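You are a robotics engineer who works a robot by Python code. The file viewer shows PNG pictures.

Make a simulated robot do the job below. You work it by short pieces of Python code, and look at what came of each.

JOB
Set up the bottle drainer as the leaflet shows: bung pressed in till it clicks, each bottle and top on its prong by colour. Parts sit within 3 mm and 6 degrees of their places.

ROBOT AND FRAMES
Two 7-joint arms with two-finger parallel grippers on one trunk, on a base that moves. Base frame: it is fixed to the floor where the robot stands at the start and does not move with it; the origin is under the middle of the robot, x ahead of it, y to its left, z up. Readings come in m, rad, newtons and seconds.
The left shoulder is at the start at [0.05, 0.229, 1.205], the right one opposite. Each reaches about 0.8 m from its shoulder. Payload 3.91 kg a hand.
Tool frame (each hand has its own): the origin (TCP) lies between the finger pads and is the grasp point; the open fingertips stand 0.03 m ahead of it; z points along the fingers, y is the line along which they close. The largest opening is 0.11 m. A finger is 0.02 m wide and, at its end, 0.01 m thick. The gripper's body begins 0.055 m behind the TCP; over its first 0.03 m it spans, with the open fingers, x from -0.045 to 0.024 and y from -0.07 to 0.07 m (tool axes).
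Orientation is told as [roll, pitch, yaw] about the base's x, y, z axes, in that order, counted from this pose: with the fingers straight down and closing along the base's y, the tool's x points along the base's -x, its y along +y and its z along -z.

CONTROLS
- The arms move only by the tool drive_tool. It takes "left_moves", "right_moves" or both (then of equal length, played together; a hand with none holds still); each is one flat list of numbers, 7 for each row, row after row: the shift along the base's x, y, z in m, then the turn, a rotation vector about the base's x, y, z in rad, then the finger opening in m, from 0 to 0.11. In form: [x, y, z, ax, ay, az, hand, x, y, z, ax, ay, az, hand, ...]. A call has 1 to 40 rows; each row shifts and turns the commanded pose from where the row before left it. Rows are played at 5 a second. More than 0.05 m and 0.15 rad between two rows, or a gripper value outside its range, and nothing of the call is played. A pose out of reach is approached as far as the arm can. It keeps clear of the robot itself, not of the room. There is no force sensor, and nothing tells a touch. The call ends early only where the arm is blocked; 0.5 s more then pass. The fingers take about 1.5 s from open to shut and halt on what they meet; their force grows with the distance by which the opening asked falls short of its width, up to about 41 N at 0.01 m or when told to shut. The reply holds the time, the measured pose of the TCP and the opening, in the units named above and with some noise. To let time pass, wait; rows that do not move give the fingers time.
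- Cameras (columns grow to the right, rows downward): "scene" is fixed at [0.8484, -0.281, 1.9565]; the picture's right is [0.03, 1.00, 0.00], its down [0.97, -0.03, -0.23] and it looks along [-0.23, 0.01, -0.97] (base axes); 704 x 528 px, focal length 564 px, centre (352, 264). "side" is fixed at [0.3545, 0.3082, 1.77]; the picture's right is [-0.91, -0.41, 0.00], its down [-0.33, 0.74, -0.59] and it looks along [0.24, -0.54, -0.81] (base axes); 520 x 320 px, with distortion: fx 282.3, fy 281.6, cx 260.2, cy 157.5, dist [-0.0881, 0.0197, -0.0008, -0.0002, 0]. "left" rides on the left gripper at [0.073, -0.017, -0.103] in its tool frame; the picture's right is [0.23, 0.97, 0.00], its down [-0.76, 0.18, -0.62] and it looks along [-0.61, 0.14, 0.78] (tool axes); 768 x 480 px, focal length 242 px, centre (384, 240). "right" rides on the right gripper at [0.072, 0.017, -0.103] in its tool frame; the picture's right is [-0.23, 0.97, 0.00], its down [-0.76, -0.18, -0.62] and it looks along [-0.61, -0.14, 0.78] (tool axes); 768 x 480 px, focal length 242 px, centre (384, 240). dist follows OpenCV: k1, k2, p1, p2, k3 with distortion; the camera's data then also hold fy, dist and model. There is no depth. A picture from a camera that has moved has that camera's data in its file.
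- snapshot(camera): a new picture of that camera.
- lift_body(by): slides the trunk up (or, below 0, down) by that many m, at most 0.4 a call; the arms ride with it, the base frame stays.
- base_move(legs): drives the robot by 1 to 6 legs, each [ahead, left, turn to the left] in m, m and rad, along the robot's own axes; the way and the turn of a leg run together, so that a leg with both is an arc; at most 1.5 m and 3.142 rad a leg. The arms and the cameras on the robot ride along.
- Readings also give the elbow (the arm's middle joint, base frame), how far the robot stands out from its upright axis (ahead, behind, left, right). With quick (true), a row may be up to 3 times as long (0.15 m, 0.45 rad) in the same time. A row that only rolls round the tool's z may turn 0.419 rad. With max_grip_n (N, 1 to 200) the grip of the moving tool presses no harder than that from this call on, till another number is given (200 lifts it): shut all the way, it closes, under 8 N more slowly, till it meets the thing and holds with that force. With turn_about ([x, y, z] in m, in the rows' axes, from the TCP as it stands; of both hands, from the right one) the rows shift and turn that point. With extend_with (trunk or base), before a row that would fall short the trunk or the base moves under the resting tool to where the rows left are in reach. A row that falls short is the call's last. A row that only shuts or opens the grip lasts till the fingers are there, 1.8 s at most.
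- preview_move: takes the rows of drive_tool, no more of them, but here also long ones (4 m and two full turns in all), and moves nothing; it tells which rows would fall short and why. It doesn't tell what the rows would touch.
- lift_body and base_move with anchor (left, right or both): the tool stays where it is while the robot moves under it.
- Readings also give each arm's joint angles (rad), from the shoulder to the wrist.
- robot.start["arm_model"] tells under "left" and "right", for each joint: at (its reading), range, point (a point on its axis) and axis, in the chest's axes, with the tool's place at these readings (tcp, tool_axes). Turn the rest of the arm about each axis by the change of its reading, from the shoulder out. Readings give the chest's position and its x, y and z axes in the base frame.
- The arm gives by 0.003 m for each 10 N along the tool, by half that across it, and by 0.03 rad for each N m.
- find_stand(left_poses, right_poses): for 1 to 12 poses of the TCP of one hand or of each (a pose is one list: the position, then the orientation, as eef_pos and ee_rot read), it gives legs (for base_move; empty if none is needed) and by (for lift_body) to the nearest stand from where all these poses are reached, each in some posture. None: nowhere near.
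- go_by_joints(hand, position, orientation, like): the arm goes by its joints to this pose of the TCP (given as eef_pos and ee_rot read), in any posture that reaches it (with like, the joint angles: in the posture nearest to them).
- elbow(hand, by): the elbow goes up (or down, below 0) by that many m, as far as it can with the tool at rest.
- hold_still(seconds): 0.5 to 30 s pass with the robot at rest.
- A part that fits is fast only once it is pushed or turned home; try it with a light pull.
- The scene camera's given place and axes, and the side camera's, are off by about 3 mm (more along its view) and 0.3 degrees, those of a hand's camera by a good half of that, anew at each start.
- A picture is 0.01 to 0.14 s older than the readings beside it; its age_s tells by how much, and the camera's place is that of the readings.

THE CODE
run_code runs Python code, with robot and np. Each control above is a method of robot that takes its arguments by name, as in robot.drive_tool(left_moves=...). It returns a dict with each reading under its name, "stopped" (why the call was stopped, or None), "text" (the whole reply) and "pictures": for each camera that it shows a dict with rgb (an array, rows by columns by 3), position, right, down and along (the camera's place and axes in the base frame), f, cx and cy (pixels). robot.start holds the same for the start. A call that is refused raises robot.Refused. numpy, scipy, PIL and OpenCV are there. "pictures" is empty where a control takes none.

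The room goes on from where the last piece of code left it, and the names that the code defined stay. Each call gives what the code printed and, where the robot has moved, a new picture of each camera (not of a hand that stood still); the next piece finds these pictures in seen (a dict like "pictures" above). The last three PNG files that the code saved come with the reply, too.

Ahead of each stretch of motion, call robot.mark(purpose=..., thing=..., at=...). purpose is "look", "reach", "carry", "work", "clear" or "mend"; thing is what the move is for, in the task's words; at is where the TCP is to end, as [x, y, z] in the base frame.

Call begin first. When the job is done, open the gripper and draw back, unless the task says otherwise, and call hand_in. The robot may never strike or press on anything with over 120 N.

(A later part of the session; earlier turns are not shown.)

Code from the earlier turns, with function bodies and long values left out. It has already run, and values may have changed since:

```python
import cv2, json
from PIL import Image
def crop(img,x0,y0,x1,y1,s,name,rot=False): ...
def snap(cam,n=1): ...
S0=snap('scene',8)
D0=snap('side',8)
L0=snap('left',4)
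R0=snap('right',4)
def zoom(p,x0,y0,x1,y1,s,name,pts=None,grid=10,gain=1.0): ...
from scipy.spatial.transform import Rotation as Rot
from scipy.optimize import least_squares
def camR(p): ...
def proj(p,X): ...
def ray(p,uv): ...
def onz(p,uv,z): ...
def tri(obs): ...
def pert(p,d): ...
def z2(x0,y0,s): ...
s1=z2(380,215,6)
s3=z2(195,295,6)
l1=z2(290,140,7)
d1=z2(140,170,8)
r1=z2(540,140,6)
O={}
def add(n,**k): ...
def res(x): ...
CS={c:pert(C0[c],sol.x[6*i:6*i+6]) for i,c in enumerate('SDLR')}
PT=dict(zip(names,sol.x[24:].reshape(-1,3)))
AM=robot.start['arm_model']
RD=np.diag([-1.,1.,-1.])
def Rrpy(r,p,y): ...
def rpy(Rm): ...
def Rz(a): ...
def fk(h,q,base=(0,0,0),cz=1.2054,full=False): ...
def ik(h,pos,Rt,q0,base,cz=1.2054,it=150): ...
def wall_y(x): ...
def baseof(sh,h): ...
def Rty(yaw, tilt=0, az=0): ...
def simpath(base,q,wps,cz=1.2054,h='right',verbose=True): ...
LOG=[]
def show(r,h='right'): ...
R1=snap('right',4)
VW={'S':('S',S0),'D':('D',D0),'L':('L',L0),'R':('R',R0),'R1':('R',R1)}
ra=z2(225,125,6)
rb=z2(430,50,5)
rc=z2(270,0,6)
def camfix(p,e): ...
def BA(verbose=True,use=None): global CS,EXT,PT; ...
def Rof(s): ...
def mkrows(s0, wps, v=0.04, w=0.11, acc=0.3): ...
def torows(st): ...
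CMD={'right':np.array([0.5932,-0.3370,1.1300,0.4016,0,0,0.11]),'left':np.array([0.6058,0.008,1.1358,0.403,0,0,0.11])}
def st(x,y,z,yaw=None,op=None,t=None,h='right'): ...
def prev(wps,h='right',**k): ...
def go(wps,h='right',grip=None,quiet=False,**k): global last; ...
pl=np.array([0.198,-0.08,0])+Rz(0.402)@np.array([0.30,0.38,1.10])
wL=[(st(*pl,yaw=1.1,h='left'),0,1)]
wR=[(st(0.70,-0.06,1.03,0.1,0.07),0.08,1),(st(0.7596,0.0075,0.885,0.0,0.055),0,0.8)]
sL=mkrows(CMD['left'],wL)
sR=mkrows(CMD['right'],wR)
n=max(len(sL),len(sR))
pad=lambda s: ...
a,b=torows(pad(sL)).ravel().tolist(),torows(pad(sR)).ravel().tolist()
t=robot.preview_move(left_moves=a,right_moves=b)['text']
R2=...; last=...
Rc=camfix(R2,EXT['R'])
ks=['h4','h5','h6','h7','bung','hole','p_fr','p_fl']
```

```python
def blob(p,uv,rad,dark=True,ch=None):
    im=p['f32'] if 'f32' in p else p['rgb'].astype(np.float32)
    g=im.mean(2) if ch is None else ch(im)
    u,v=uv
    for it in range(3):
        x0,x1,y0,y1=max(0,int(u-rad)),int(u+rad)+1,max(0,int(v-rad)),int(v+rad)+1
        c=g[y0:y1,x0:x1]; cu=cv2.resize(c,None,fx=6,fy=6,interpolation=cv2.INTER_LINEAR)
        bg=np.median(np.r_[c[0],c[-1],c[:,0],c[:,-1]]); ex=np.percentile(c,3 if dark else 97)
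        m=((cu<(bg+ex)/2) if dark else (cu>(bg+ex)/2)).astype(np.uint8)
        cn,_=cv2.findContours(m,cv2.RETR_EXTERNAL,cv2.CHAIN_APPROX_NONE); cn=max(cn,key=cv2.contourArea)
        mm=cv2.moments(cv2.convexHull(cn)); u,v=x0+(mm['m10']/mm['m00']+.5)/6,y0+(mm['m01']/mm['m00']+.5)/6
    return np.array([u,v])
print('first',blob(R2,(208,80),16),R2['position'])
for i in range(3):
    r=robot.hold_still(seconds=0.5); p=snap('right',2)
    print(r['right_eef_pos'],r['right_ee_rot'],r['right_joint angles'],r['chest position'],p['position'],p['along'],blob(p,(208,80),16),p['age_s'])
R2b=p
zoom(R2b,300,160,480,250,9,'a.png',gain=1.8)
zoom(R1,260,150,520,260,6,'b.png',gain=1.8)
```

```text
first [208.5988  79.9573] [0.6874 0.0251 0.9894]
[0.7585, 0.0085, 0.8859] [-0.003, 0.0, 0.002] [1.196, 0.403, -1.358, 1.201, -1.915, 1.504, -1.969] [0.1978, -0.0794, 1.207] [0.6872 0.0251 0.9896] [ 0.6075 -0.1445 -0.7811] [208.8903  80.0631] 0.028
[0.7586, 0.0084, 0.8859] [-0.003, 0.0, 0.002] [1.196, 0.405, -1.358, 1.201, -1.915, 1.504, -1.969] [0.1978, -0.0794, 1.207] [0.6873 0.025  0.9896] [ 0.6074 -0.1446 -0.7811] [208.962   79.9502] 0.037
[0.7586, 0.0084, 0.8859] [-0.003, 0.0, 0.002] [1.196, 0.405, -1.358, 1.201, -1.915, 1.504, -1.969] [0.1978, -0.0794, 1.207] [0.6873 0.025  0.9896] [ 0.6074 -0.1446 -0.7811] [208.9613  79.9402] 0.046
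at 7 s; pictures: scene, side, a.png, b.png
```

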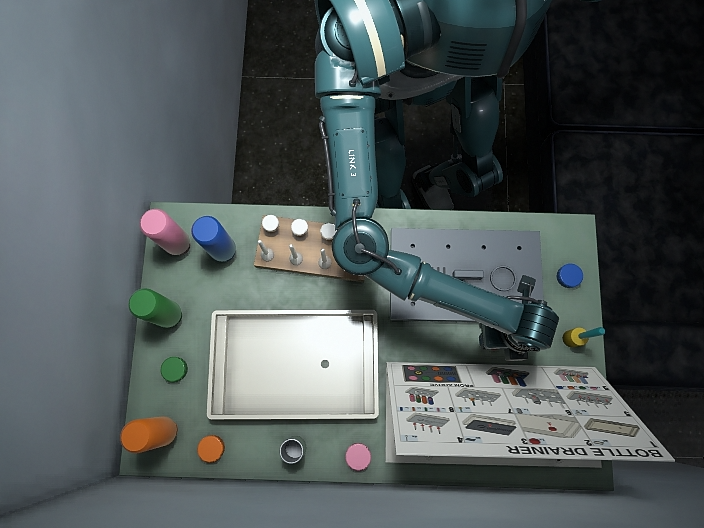

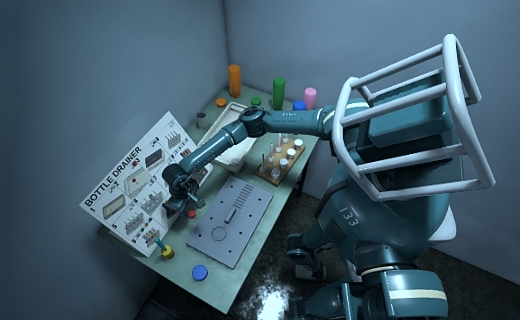

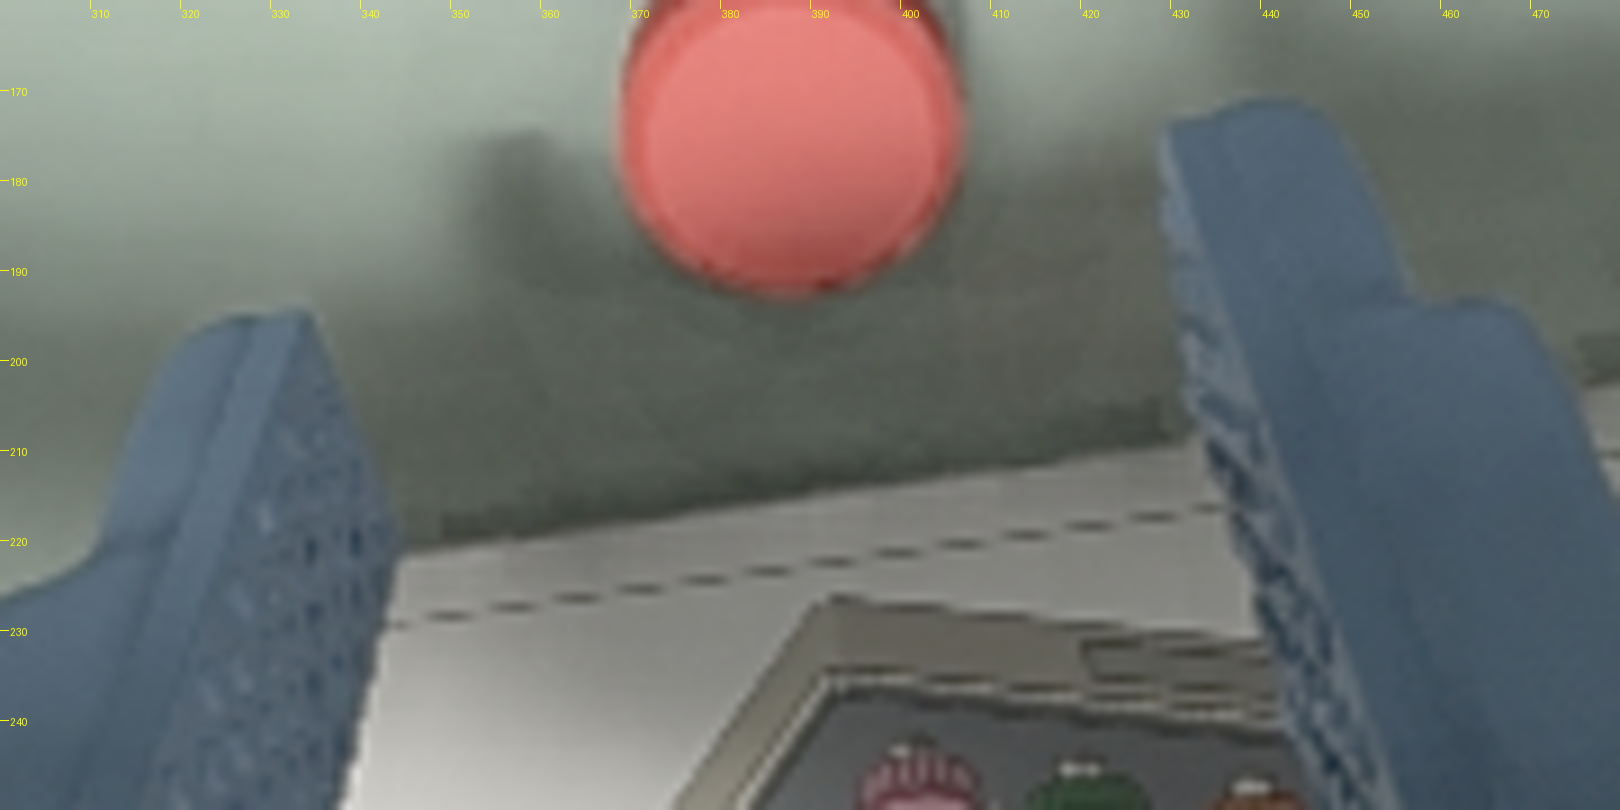

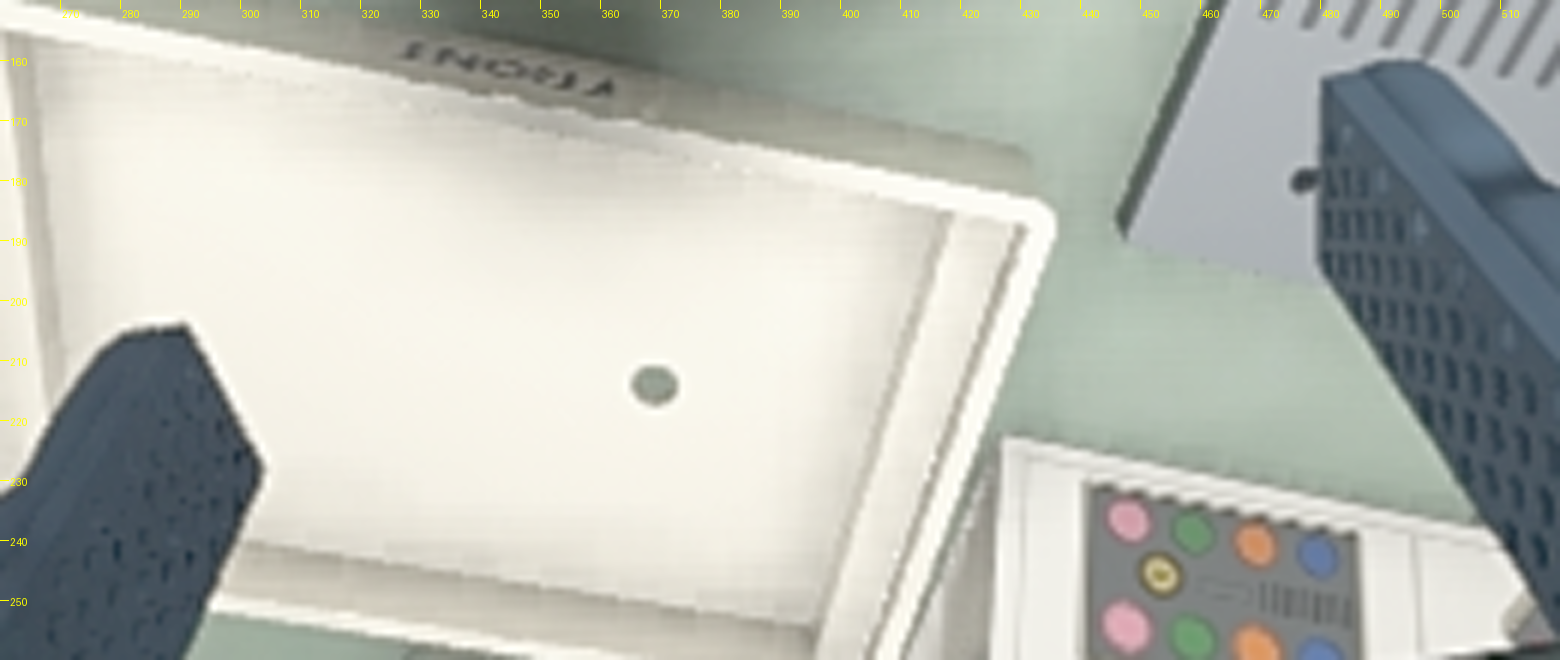

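```python
Rt0=np.array(AM['right']['tool_axes']).T
TCR=Rt0.T@camR(R0); TCP_=np.array([0.072,0.017,-0.1036])
TC={'position':TCP_,'right':TCR[:,0],'down':TCR[:,1],'along':TCR[:,2],'f':241.8,'cx':384.,'cy':240.}
FING=[(0.0549,-1,1,(333.9,194.2)),(0.0549,-1,-1,(344.3,219.5)),(0.0549,1,1,(429.2,173.7)),(0.1099,-1,1,(291,203.6)),(0.1099,-1,-1,(304,228)),(0.1099,1,1,(480.1,162.8)),(0.1099,1,-1,(479.6,194.3))]
def fres(e,g):
    c=camfix(TC,e); return np.concatenate([proj(c,[sx*g[0],sy*(w/2+g[1]),g[2]])[0]-uv for w,sy,sx,uv in FING])
s=least_squares(lambda x:np.r_[fres(x[:6],x[6:])/0.3,x[:3]/0.0016,x[3:6]/0.003,(x[8]-0.03)/0.001],np.r_[np.zeros(6),0.01,0,0.03],x_scale=0.001); print(s.x*1000,fres(s.x[:6],s.x[6:]))
VW['R2']=('R',R2b)
for n,uv,rad in [('h4',(97,105),16),('h5',(208,80),16),('h6',(333,51),16),('h7',(475,19),17)]:
    b=blob(R2b,uv,rad); print(n,b); add(n,R2=tuple(b))
add('bung',R2=(387.7,174.7)); add('hole',R2=(72.4,268.2)); add('p_fl',R2=(554.8,75.3))
def BA(verbose=True,use=None,pn=0.0005,rn=0.001):
    global CS,PT,EXT,FG
    vs=list(VW); nm=[n for n in O if len(O[n])>1]
    X0=np.array([PT[n] if n in PT else tri([(VW[c][1],uv) for c,uv in O[n].items()]) for n in nm])
    hv=[v for v in vs if VW[v][0] in 'LR']; n0=27+6*len(hv)
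    def cams(x):
        cs={}
        for v in vs:
            k,p=VW[v]; i='SDLR'.index(k); p=camfix(p,x[6*i:6*i+6])
            if v in hv: j=27+6*hv.index(v); p=pert(p,x[j:j+6])
            cs[v]=p
        return cs
    byv={v:([i for i,n in enumerate(nm) if v in O[n]],np.array([O[n][v] for n in nm if v in O[n]])) for v in vs}
    def res(x):
        cs=cams(x); X=x[n0:].reshape(-1,3); r=[]
        for i,c in enumerate('SDLR'):
            k=1 if c in 'SD' else 0.55
            r+=list(x[6*i:6*i+3]/(0.003*k))+list(x[6*i+3:6*i+6]/(0.005*k))
        r+=list((x[27:n0].reshape(-1,6)/np.array([pn]*3+[rn]*3)).ravel())
        r+=list(fres(x[18:24],x[24:27])/0.4)+[(x[26]-0.03)/0.001]
        for v in vs:
            if len(byv[v][0]): r+=list(((proj(cs[v],X[byv[v][0]])-byv[v][1])/(0.2 if VW[v][0]=='S' else 0.3)).ravel())
        return np.array(r)
    sol=least_squares(res,np.r_[np.zeros(24),0.01,0,0.03,np.zeros(n0-27),X0.ravel()],loss='soft_l1',f_scale=2,x_scale=0.001)
    CS=cams(sol.x); PT.update(dict(zip(nm,sol.x[n0:].reshape(-1,3)))); EXT={c:sol.x[6*i:6*i+6] for i,c in enumerate('SDLR')}; FG=sol.x[24:27]
    print(sol.x[:24].reshape(-1,6)*1000,FG*1000);print(sol.x[27:n0].reshape(-1,6)*1000,hv,'rms',np.std(sol.fun[n0:]))
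    if verbose:
        for n in nm:
            if use is None or n in use: print(n,PT[n],'maxres %.2f'%max(np.abs(proj(CS[c],PT[n])[0]-uv).max() for c,uv in O[n].items()))
BA(use=['h0','h3','h4','h5','h6','h7','bung','hole','m0','m3','t0','t3','pc_low','p_nr_low'])
```

```text
[-0.0641  0.1863  4.5277 -0.7874  0.5189 -2.8114  9.4874  0.8335 28.6621] [-0.1423 -0.0292 -0.1407  0.6723  0.1428  0.1144  0.048  -0.3334  0.2971 -0.0308 -0.0776  0.2214 -0.1102 -0.5979]
h4 [ 98.231  105.3858]
h5 [208.9613  79.9402]
h6 [333.1711  51.0523]
h7 [476.0442  18.5673]
[[-1.7689  2.2181 -1.9062 -3.6165  1.8905 -4.0236]
 [ 0.4367 -1.5402 -0.0438  2.3022  0.0362  0.6203]
 [ 0.7923  0.5872  1.1882  1.5348 -0.1481  0.8317]
 [-0.085  -0.3758  4.8926 -2.6667  0.6076 -2.3555]] [ 9.4919  0.8183 29.1116]
[[ 0.0867  0.0935 -0.0474  0.006   0.2032 -0.0977]
 [-0.0465 -0.2409 -0.1731 -0.5537  0.4676 -0.6348]
 [-0.1604  0.5619  0.2765  1.134  -0.4272 -0.0782]
 [ 0.0502 -0.2742 -0.1107 -0.3271  0.0127  0.9281]] ['L', 'R', 'R1', 'R2'] rms 0.5629003290406378
h0 [ 0.557  -0.1446  0.8221] maxres 0.12
h3 [0.5683 0.0765 0.8223] maxres 0.15
h4 [ 0.6786 -0.1508  0.822 ] maxres 0.21
h5 [ 0.6824 -0.0771  0.822 ] maxres 0.11
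h6 [ 0.686  -0.0036  0.8224] maxres 0.17
h7 [0.6899 0.0702 0.8224] maxres 0.10
m0 [ 0.5099 -0.4355  0.8592] maxres 0.15
m3 [ 0.5398 -0.2582  0.8593] maxres 0.29
t0 [ 0.5688 -0.4451  0.9332] maxres 0.36
t3 [ 0.5987 -0.2685  0.9331] maxres 0.05
bung [0.7619 0.0094 0.8184] maxres 0.32
hole [ 0.7929 -0.3324  0.8098] maxres 0.16
p_nr_low [ 0.5177 -0.187   0.8058] maxres 0.04
pc_low [0.5323 0.1215 0.8067] maxres 0.08
at 7 s; pictures: none, as the robot has not moved
```

```python
def tool(p):
    Rt=camR(p)@TCR.T; return np.array(p['position'])-Rt@TCP_,Rt
def hand(n=3):
    p=snap('right',n); c=camfix(p,EXT['R']); c['tp'],c['tR']=tool(p); c['raw']=p
    print('  cam-tcp',c['tp'],'err mm',(c['tp']-CMD['right'][:3])*1000,'rot',Rot.from_matrix(c['tR']@Rof(CMD['right']).T).as_rotvec()*1000)
    return c
def grip(op,n=None):
    global last
    kw={} if n is None else {'max_grip_n':n}
    last=robot.drive_tool(right_moves=[0,0,0,0,0,0,op],**kw); CMD['right'][6]=op; show(last)
robot.mark(purpose='reach',thing='bung',at=[0.762,0.009,0.840])
go([(st(0.7622,0.0088,0.860,op=0.046),0.01,0.5),(st(0.7622,0.0088,0.8398,op=0.044),0,0.3)])
H=hand()
zoom(H,300,140,480,270,7,'a.png',pts=proj(H,[PT['bung'],H['tp']+H['tR']@[0,0,0.022]]),gain=1.5)
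```

```text
t 9.0 stopped None pos [0.762, 0.0101, 0.8401] rot [-0.003, 0.0, 0.003] w 0.044
  q [1.14, 0.358, -1.388, 1.089, -1.943, 1.412, -2.016] elbow [0.6193, -0.2463, 1.0843] base [0.2032, -0.078, 0.407] chest [0.1978, -0.0794, 1.207]
  err mm [-0.2  1.3  0.3] rot err mrad [-3.     -0.0045  3.    ]
  cam-tcp [0.7629 0.0092 0.8405] err mm [0.7158 0.4446 0.6699] rot [-4.0418 -0.0068  0.878 ]
at 9 s; pictures: scene, right, side, a.png
```

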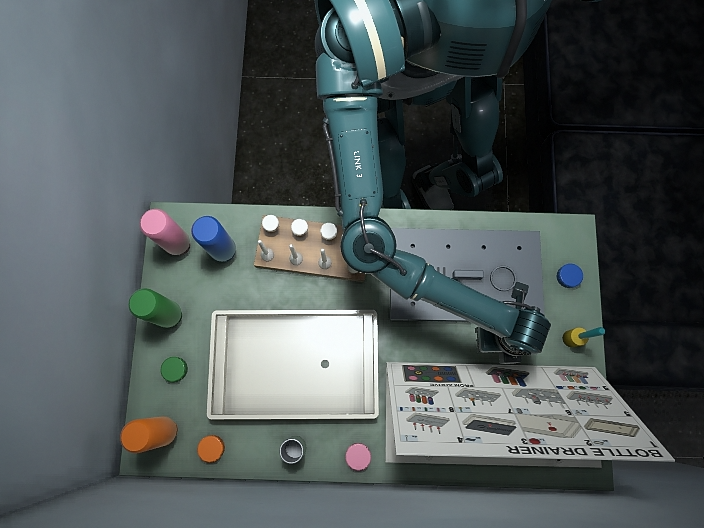

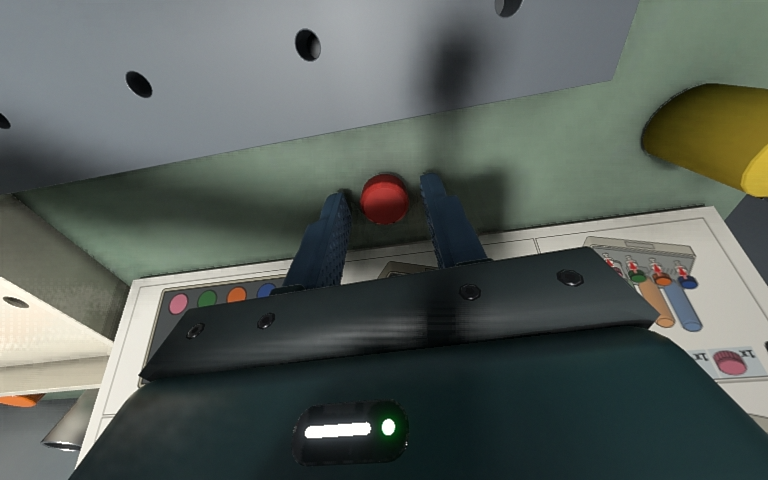

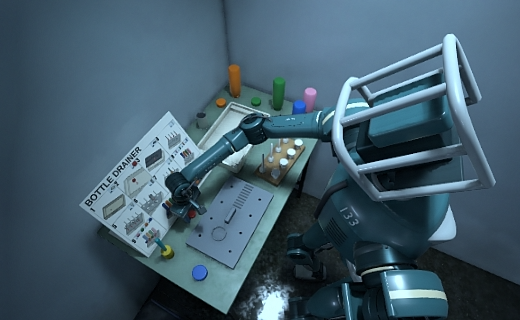

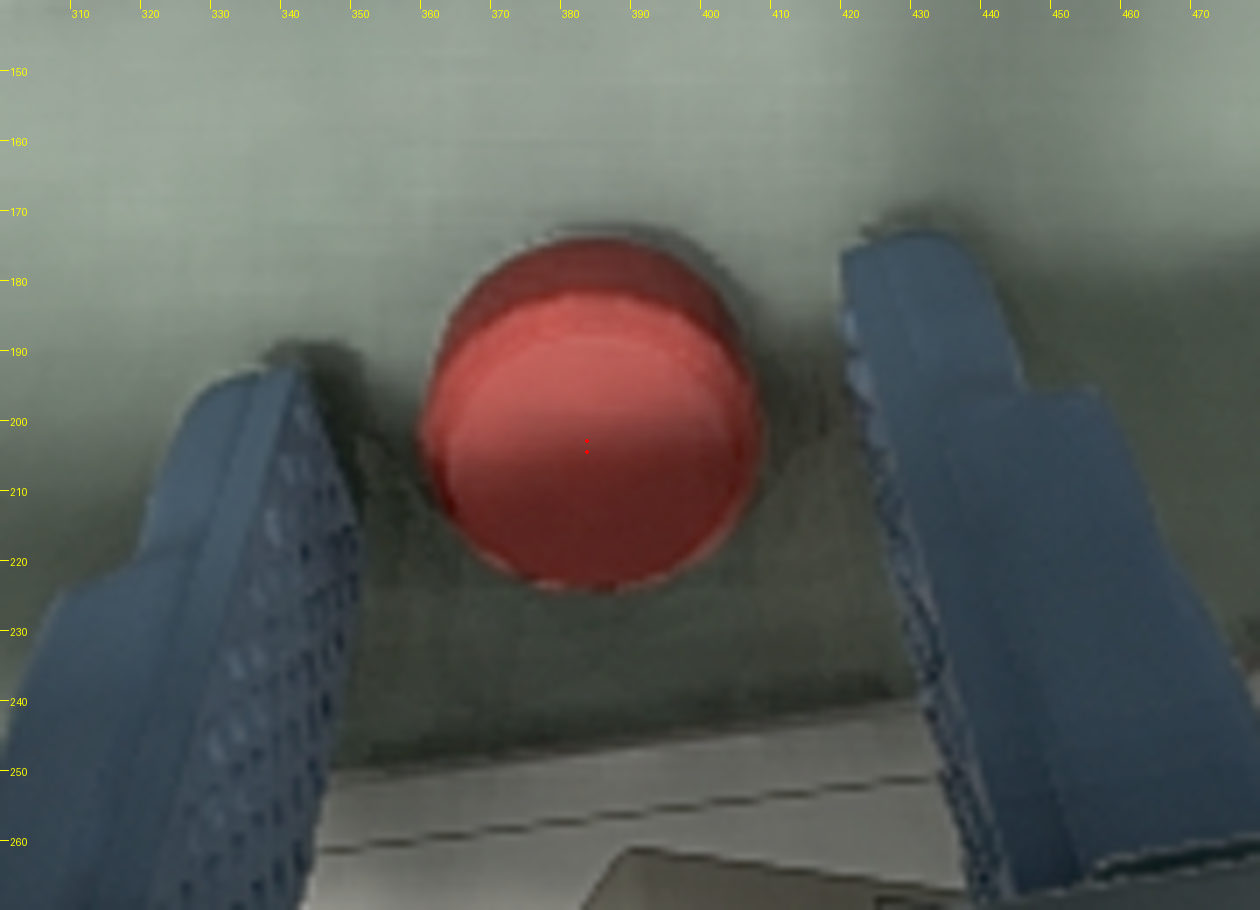

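```python
H3=H
w=[(st(0.7622,0.0088,0.92,op=0),0.04,0.8),(st(0.76,-0.27,0.93,-0.25,op=0),0.06,1),(st(0.7929,-0.3324,0.90,-0.3,op=0),0.02,0.7),(st(0.7929,-0.3324,0.858,-0.3,op=0),0,0.5)]
grip(0.0)
robot.mark(purpose='carry',thing='bung',at=[0.793,-0.332,0.841])
go(w)
H=hand()
zoom(H,300,130,480,260,7,'a.png',pts=proj(H,[PT['hole'],H['tp']+H['tR']@[0,0,0.020]]),gain=1.2)
```

```text
t 9.5 stopped None pos [0.7611, 0.0104, 0.8402] rot [-0.003, 0.0, 0.003] w 0.0262
  q [1.14, 0.358, -1.386, 1.091, -1.943, 1.414, -2.016] elbow [0.6182, -0.2471, 1.0869] base [0.2032, -0.078, 0.407] chest [0.1977, -0.0794, 1.207]
t 13.2 stopped None pos [0.7933, -0.3316, 0.8573] rot [0.0, -0.005, -0.3] w 0.0261
  q [0.979, 1.185, -1.276, 1.419, -1.751, 1.281, -2.213] elbow [0.5468, -0.4843, 1.1357] base [0.2032, -0.078, 0.407] chest [0.1978, -0.0793, 1.207]
  err mm [ 0.4  0.8 -0.7] rot err mrad [-1.4776 -4.7767  0.    ]
  cam-tcp [ 0.7938 -0.3308  0.8577] err mm [ 0.9343  1.61   -0.2548] rot [ 0.1236 -5.4619  0.2408]
at 13 s; pictures: scene, right, side, a.png
```

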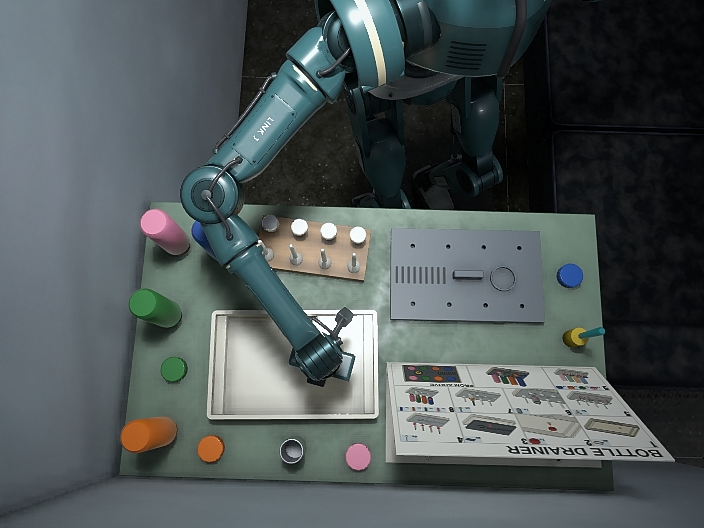

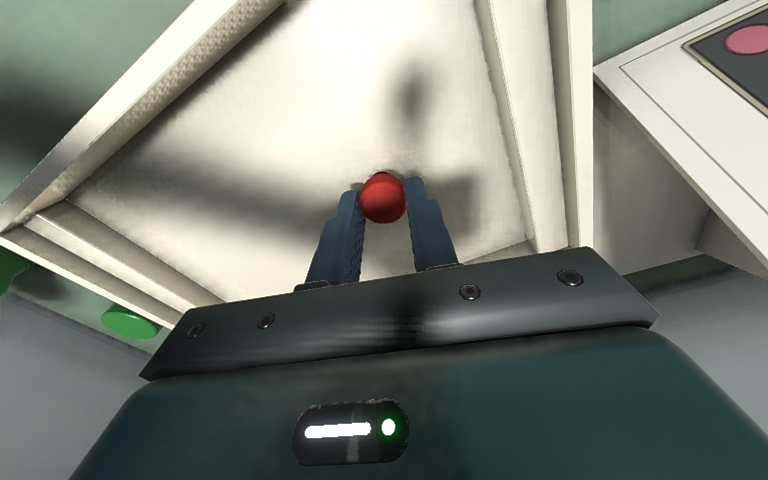

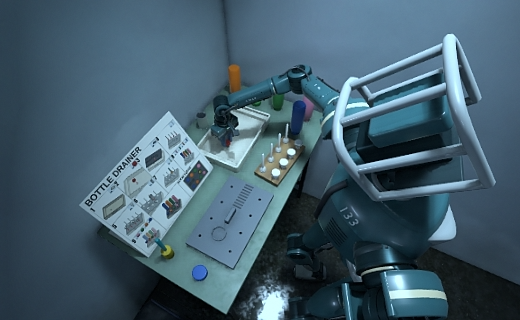

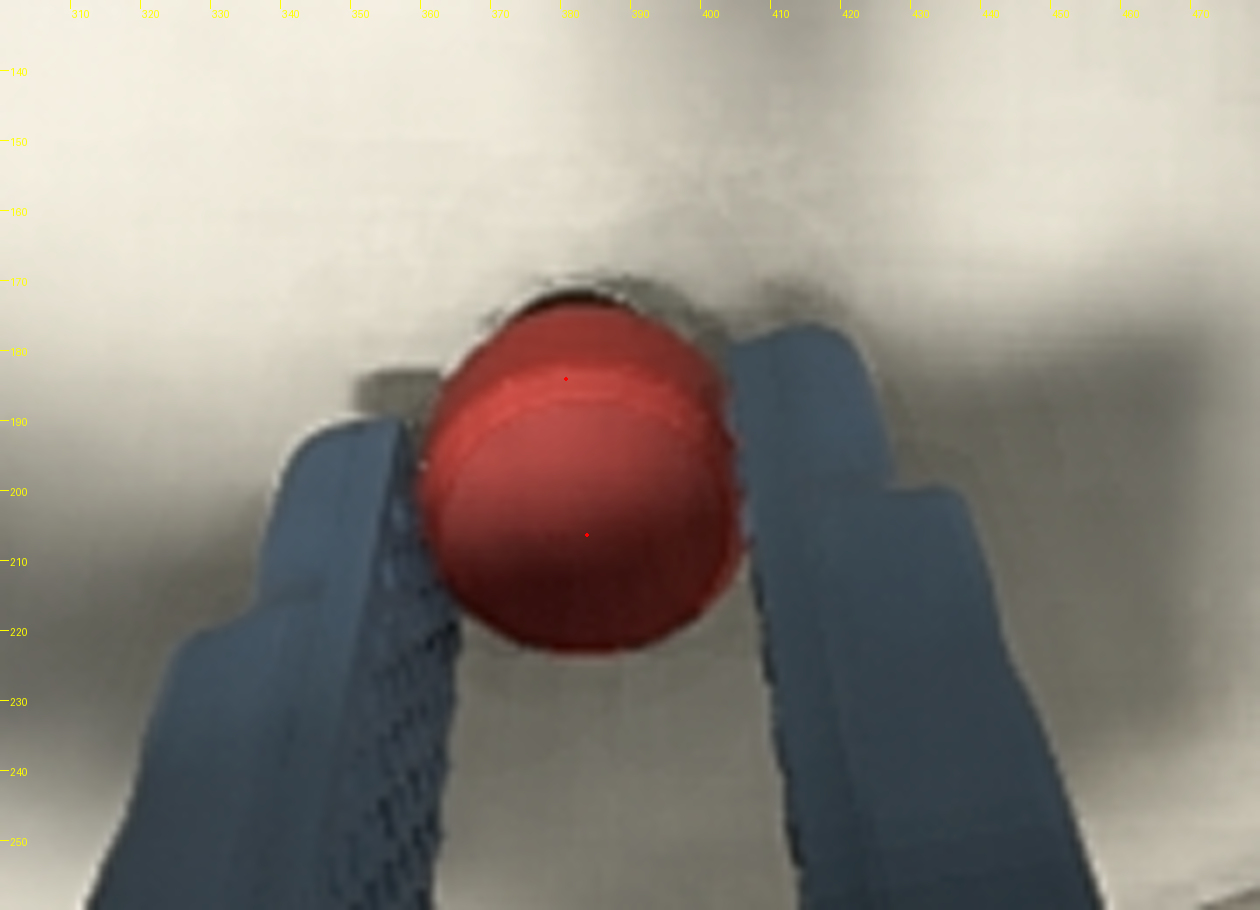

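```python
from scipy.ndimage import map_coordinates, gaussian_filter1d
def circ(c,r,Rm=np.eye(3),n=72,a0=0,a1=2*np.pi):
    a=np.linspace(a0,a1,n,endpoint=False); return np.array(c)+r*(np.c_[np.cos(a),np.sin(a),0*a]@Rm.T)
def edges(p,uv,nrm,wid=3.0,sign=0,ch=None):
    im=p['f32']; t=np.arange(-wid,wid+.01,0.2); out=[];sc=[]
    for q,nv in zip(uv,nrm):
        xy=q+t[:,None]*nv-0.5
        pr=np.array([map_coordinates(im[...,k],[xy[:,1],xy[:,0]],order=1,mode='nearest') for k in range(3)]).T
        if ch is not None: pr=ch(pr)[:,None]
        g=gaussian_filter1d(pr,2.0,axis=0,order=1,mode='nearest')
        m=np.linalg.norm(g,axis=1) if sign==0 else np.maximum(sign*g.mean(1),0)
        i=np.argmax(m); lo,hi=max(0,i-4),min(len(t),i+5); ww=np.maximum(m[lo:hi]-0.6*m[i],0)+1e-9
        out.append(q+nv*(t[lo:hi]@ww/ww.sum())); sc.append(m[i])
    return np.array(out),np.array(sc)
def fitcirc(p,c,r,fixr=False,a0=0,a1=2*np.pi,wid=3,sign=0,ch=None,n=48,its=3):
    c=np.array(c,float)
    for it in range(its):
        uv=proj(p,circ(c,r,n=n,a0=a0,a1=a1)); uv2=proj(p,circ(c,r+1e-4,n=n,a0=a0,a1=a1)); ta=proj(p,circ(c,r,n=n,a0=a0+.01,a1=a1+.01))-uv
        nr=np.c_[ta[:,1],-ta[:,0]]; nr/=np.linalg.norm(nr,axis=1)[:,None]; nr*=np.sign(((uv2-uv)*nr).sum(1))[:,None]
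        e,sc=edges(p,uv,nr,wid if it==0 else min(wid,2),sign,ch); X=onz(p,e,c[2])[:,:2]
        f=lambda x:(np.linalg.norm(X-x[:2],axis=1)-(r if fixr else x[2]))*1000
        s=least_squares(f,np.r_[c[:2],r],loss='cauchy',f_scale=0.25,x_scale=0.001); c[:2]=s.x[:2]
        if not fixr: r=s.x[2]
    return c,r,np.median(np.abs(s.fun)),e
for v in ['S','R1','R2']: print(v,fitcirc(CS[v],PT['hole'],0.008,wid=2,sign=1)[:3])
a=np.pi-0.3
hc=fitcirc(H,PT['hole'],0.0081,fixr=True,a0=a-0.7,a1=a+0.55,sign=1,wid=1.6); print(hc[:3])
bz=H['tp'][2]-0.0225
bc=fitcirc(H,[H['tp'][0],H['tp'][1],bz],0.014,a0=-0.3-1.1,a1=-0.3+1.1,wid=3,fixr=True); print(bc[:3], H['tR'].T@(bc[0]-H['tp']))
zoom(H,340,150,430,240,12,'a.png',pts=np.r_[proj(H,circ(hc[0],hc[1])),proj(H,circ(bc[0],bc[1])),proj(H,circ(bc[0]-[0,0,0.009],bc[1]))],gain=1.2)
```

```text
S (array([ 0.7933, -0.3321,  0.8098]), np.float64(0.00835777164121165), np.float64(0.19014683976943061))
R1 (array([ 0.7929, -0.3323,  0.8098]), np.float64(0.008050203332528255), np.float64(0.12930625491549153))
R2 (array([ 0.793 , -0.332 ,  0.8098]), np.float64(0.008172297496302884), np.float64(0.1549353628857485))
(array([ 0.7927, -0.3312,  0.8098]), 0.0081, np.float64(0.07275475643083416))
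(array([ 0.7936, -0.3308,  0.8352]), 0.014, np.float64(0.08582432035167398)) [ 0.0003 -0.0001  0.0225]
at 13 s; pictures: a.png
```

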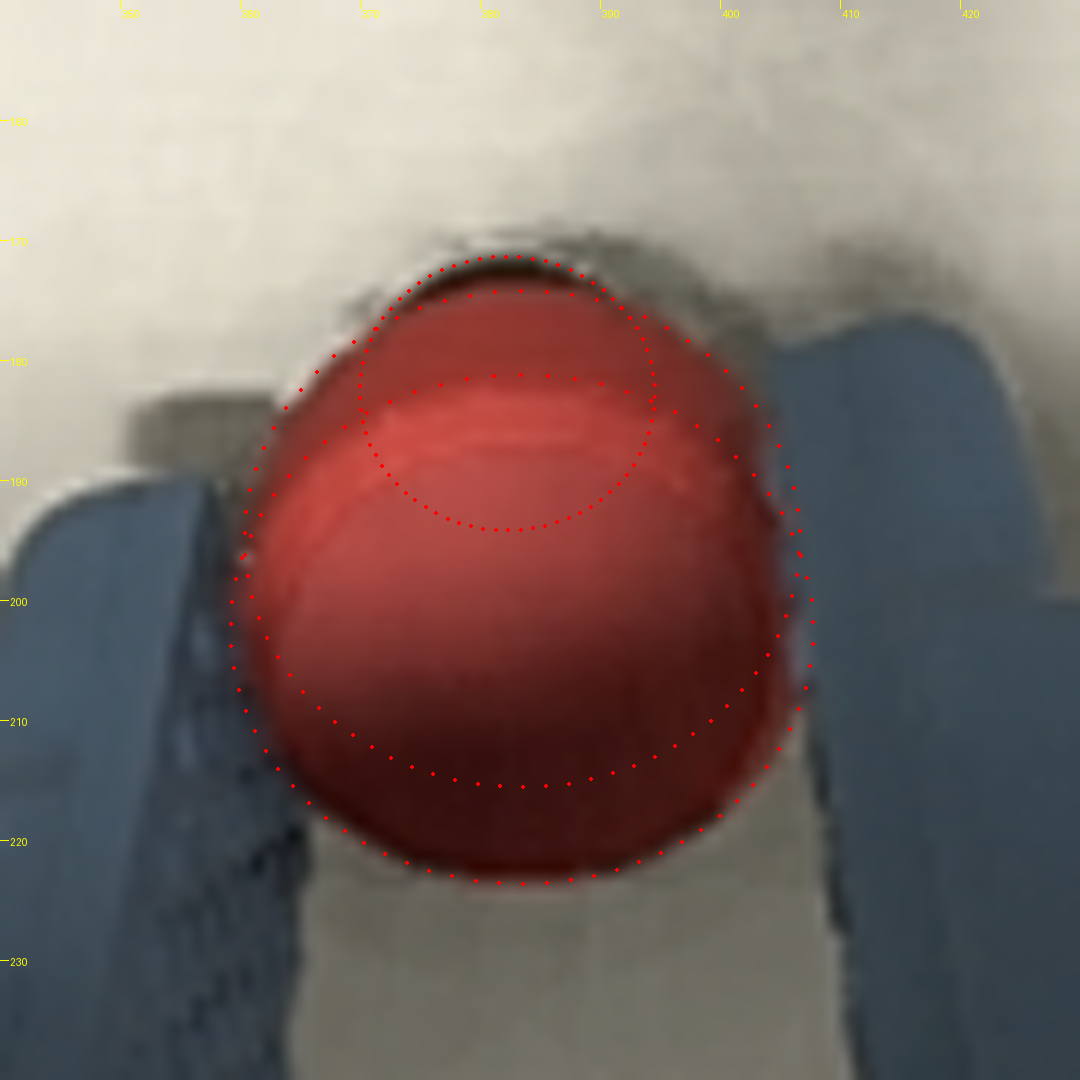

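```python
robot.mark(purpose='work',thing='bung',at=[0.793,-0.332,0.841])
go([(st(0.7922,-0.3329,0.849),0.003,0.2),(st(0.7922,-0.3329,0.839),0,0.07)])
H=hand()
zoom(H,320,140,450,250,9,'a.png',gain=1.3)
```

```text
t 14.3 stopped None pos [0.7923, -0.3313, 0.8449] rot [0.002, -0.005, -0.302] w 0.0261
  q [0.956, 1.168, -1.283, 1.389, -1.756, 1.25, -2.222] elbow [0.5499, -0.4817, 1.1319] base [0.2032, -0.078, 0.407] chest [0.1967, -0.0785, 1.2077]
  err mm [0.1 1.6 5.9] rot err mrad [ 0.4277 -5.3682 -1.995 ]
  cam-tcp [ 0.7919 -0.3333  0.8446] err mm [-0.2753 -0.3769  5.645 ] rot [ 0.5855 -5.7354 -3.4274]
at 14 s; pictures: scene, right, side, a.png
```

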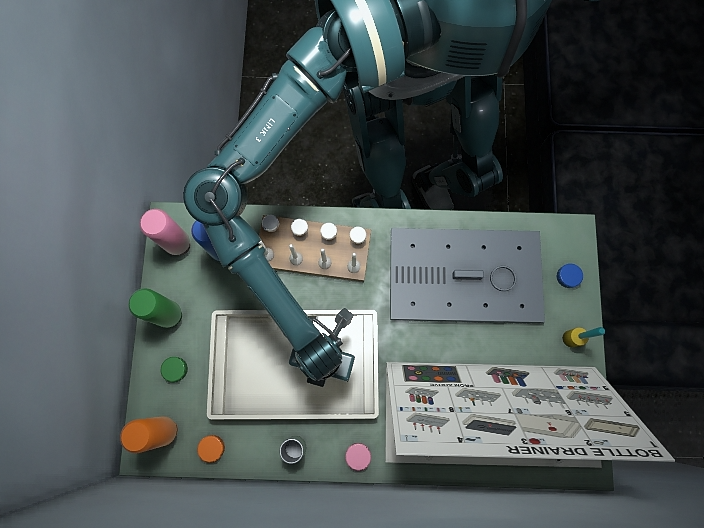

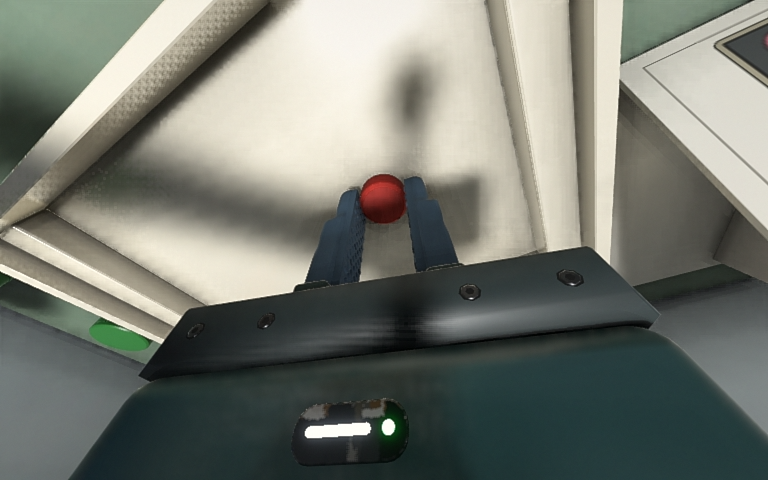

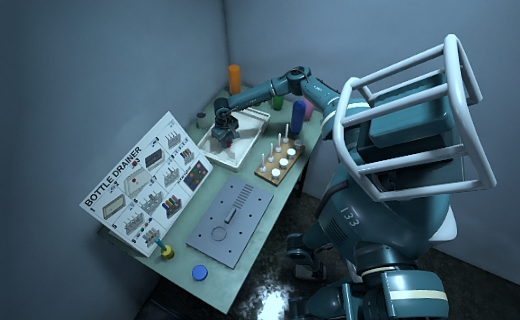

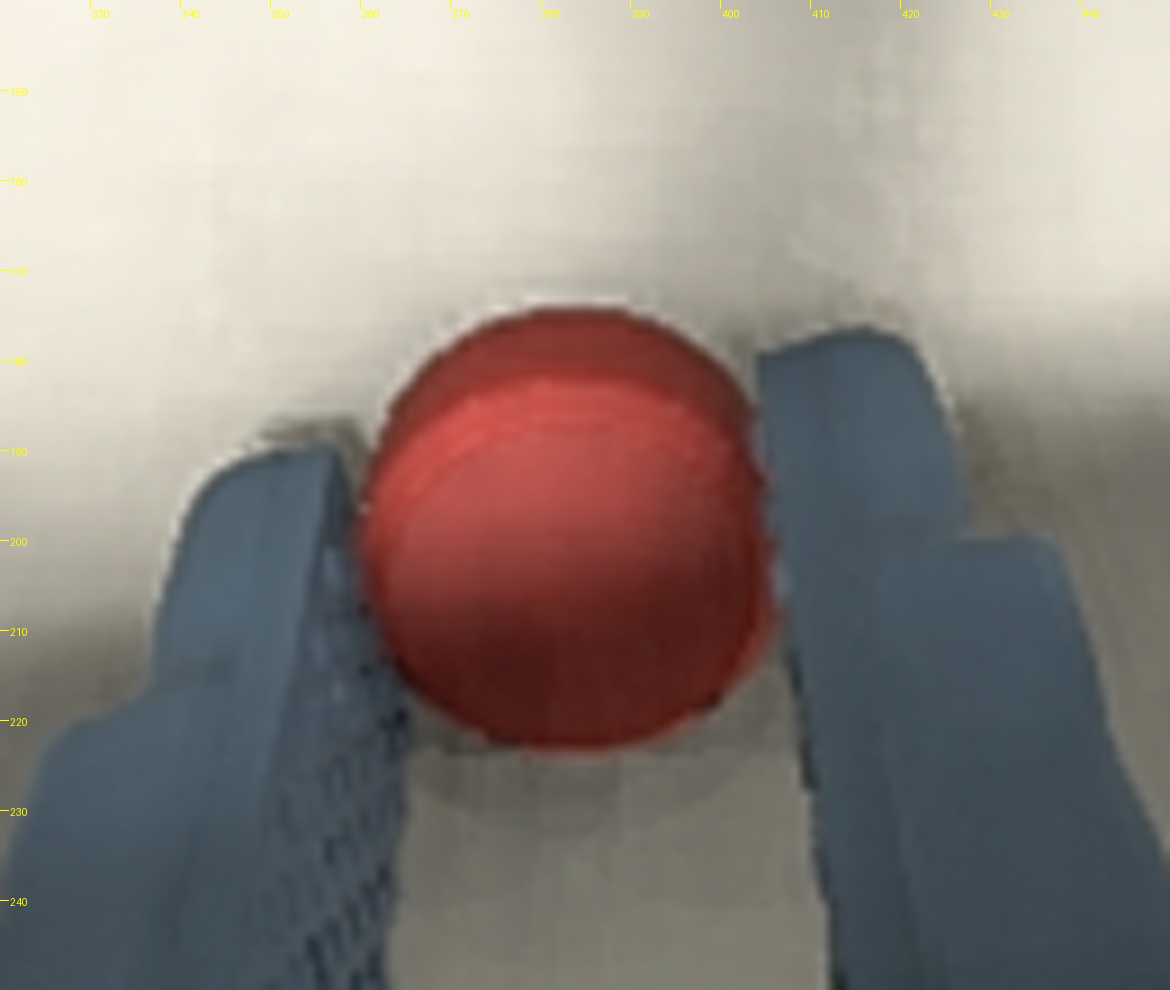

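```python
H5=H; H4raw=seen['right'] if False else None
print([k for k in globals() if k.startswith('H')])
# rectify the present view on the tray-floor plane and compare with the calibrated views
def rect(p,x0,x1,y0,y1,z,res=0.0005):
    xs=np.arange(x0,x1,res); ys=np.arange(y0,y1,res); X,Y=np.meshgrid(xs,ys,indexing='ij')
    uv=proj(p,np.c_[X.ravel(),Y.ravel(),np.full(X.size,z)])-0.5
    return cv2.remap(p['rgb'],uv[:,0].reshape(X.shape).astype(np.float32),uv[:,1].reshape(X.shape).astype(np.float32),cv2.INTER_CUBIC)
a=rect(H5,0.66,0.92,-0.58,-0.18,0.8098,0.0003); b=rect(CS['R1'],0.66,0.92,-0.58,-0.18,0.8098,0.0003)
Image.fromarray(a).save('a.png');Image.fromarray(b).save('b.png')
zoom(H5,440,0,768,270,4,'c.png',grid=20)
```

```text
['H', 'H3', 'H5', 'H4raw']
at 14 s; pictures: a.png, b.png, c.png
```

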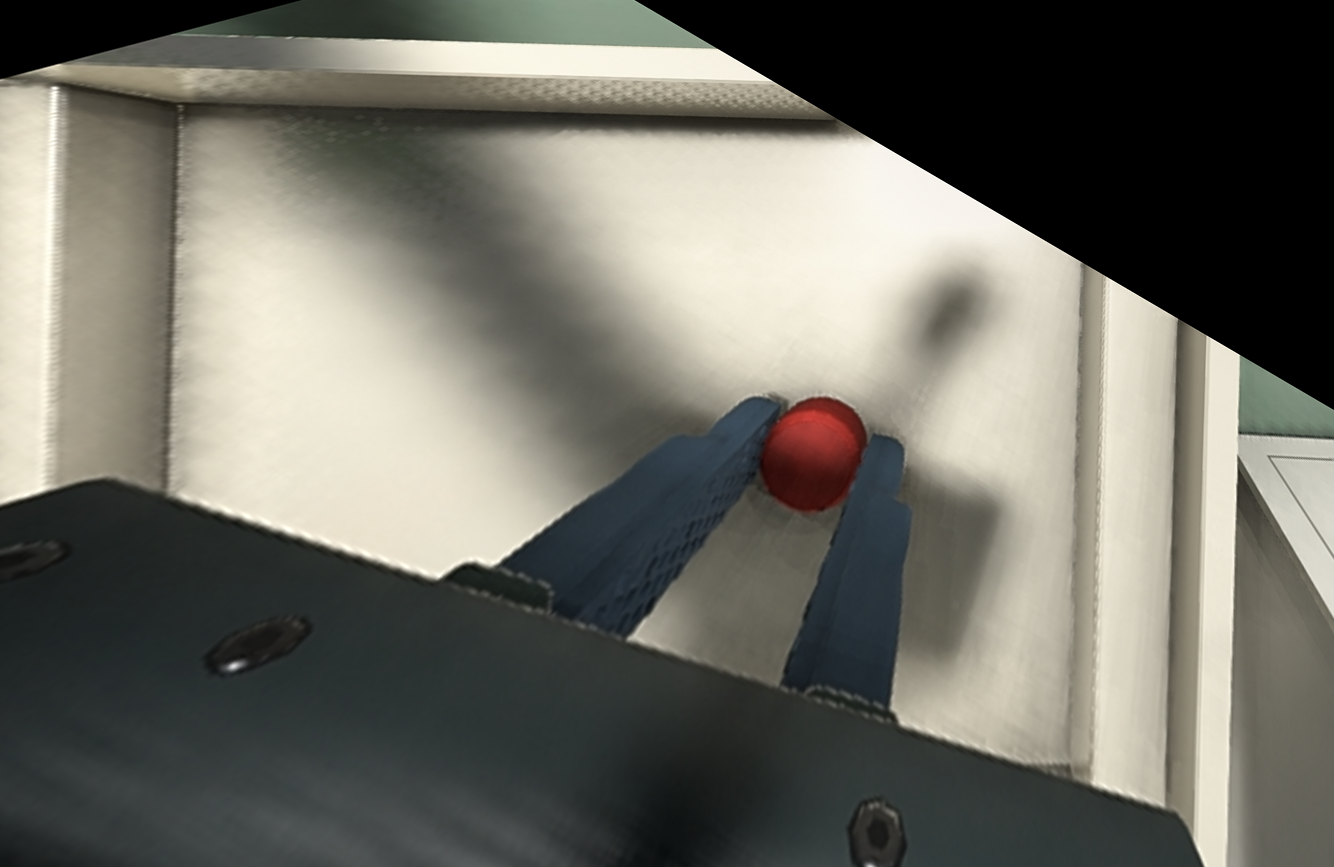

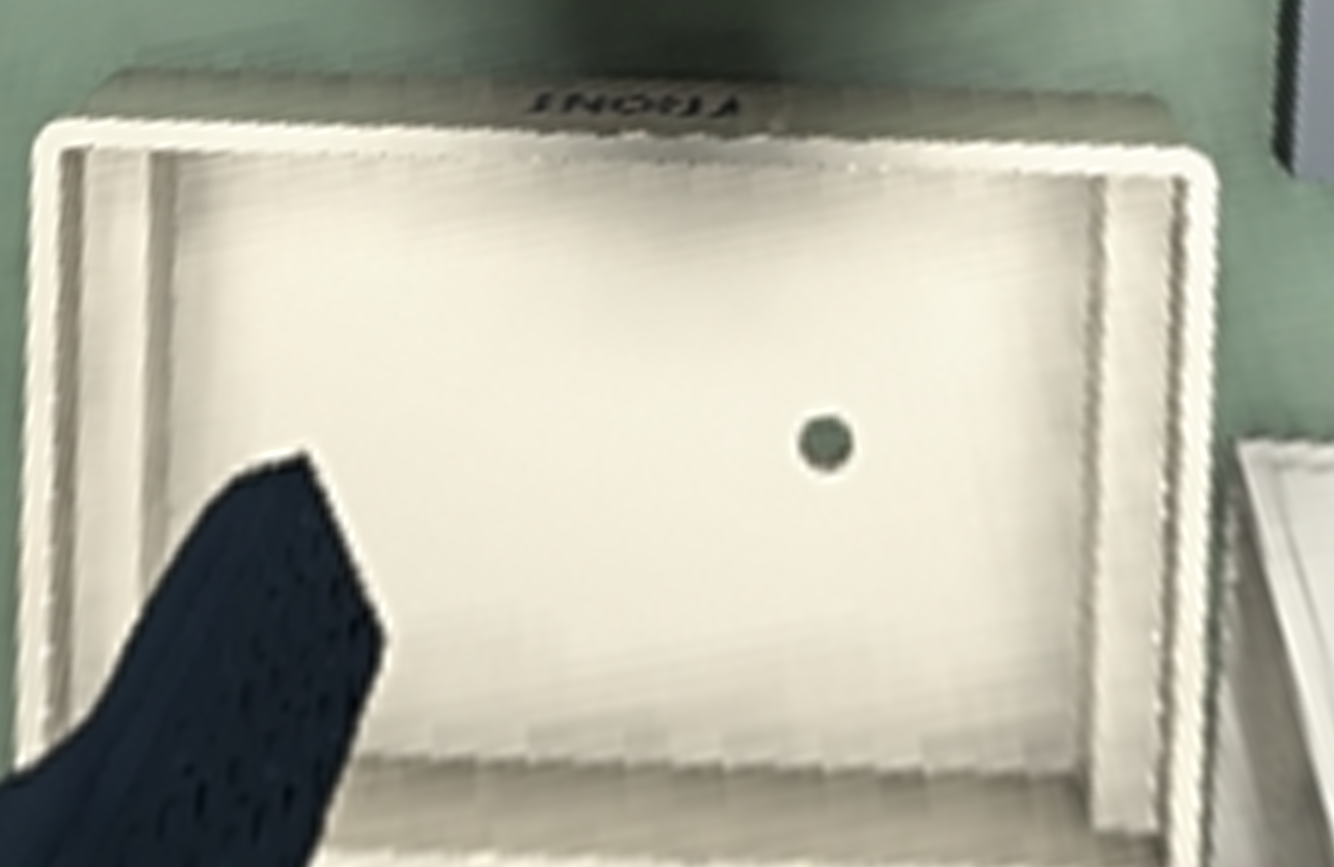

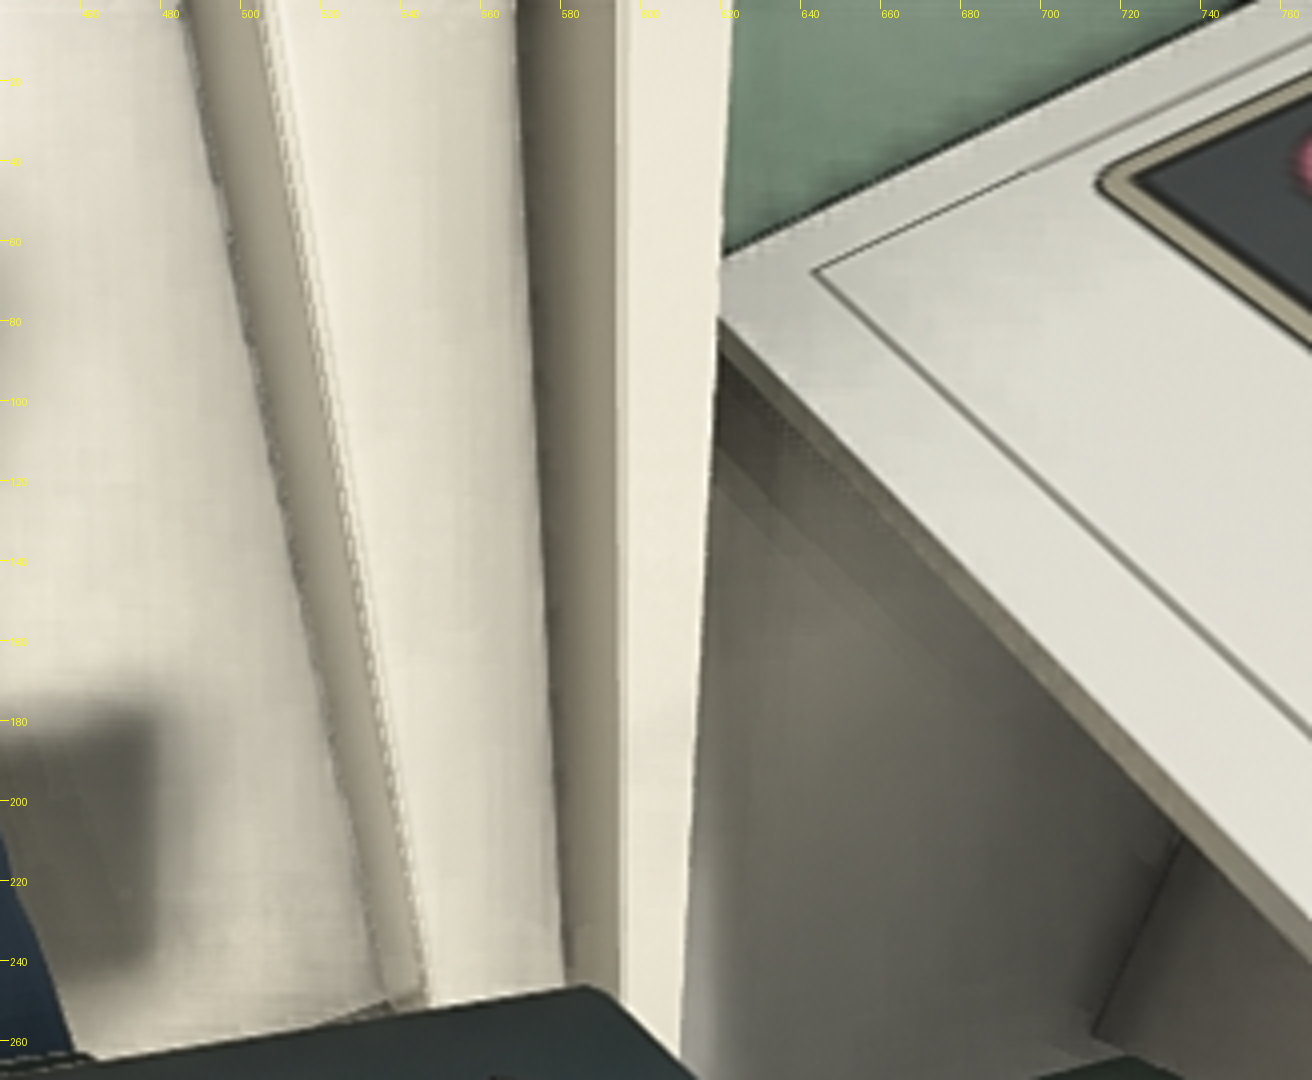

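```python
go([(st(0.7922,-0.3329,0.8325),0,0.05)])
H6=hand()
zoom(H6,320,140,450,250,9,'a.png',gain=1.3)
```

```text
t 15.3 stopped None pos [0.7928, -0.3333, 0.8422] rot [0.003, -0.008, -0.302] w 0.0261
  q [0.949, 1.162, -1.283, 1.381, -1.758, 1.241, -2.224] elbow [0.5507, -0.4802, 1.1302] base [0.2032, -0.078, 0.407] chest [0.1971, -0.0793, 1.2069]
  err mm [ 0.6 -0.4  9.7] rot err mrad [ 0.4933 -8.5297 -1.988 ]
  cam-tcp [ 0.7926 -0.3317  0.8414] err mm [0.3661 1.1691 8.9176] rot [ 1.7838 -6.0068 -3.0812]
at 15 s; pictures: scene, right, side, a.png
```

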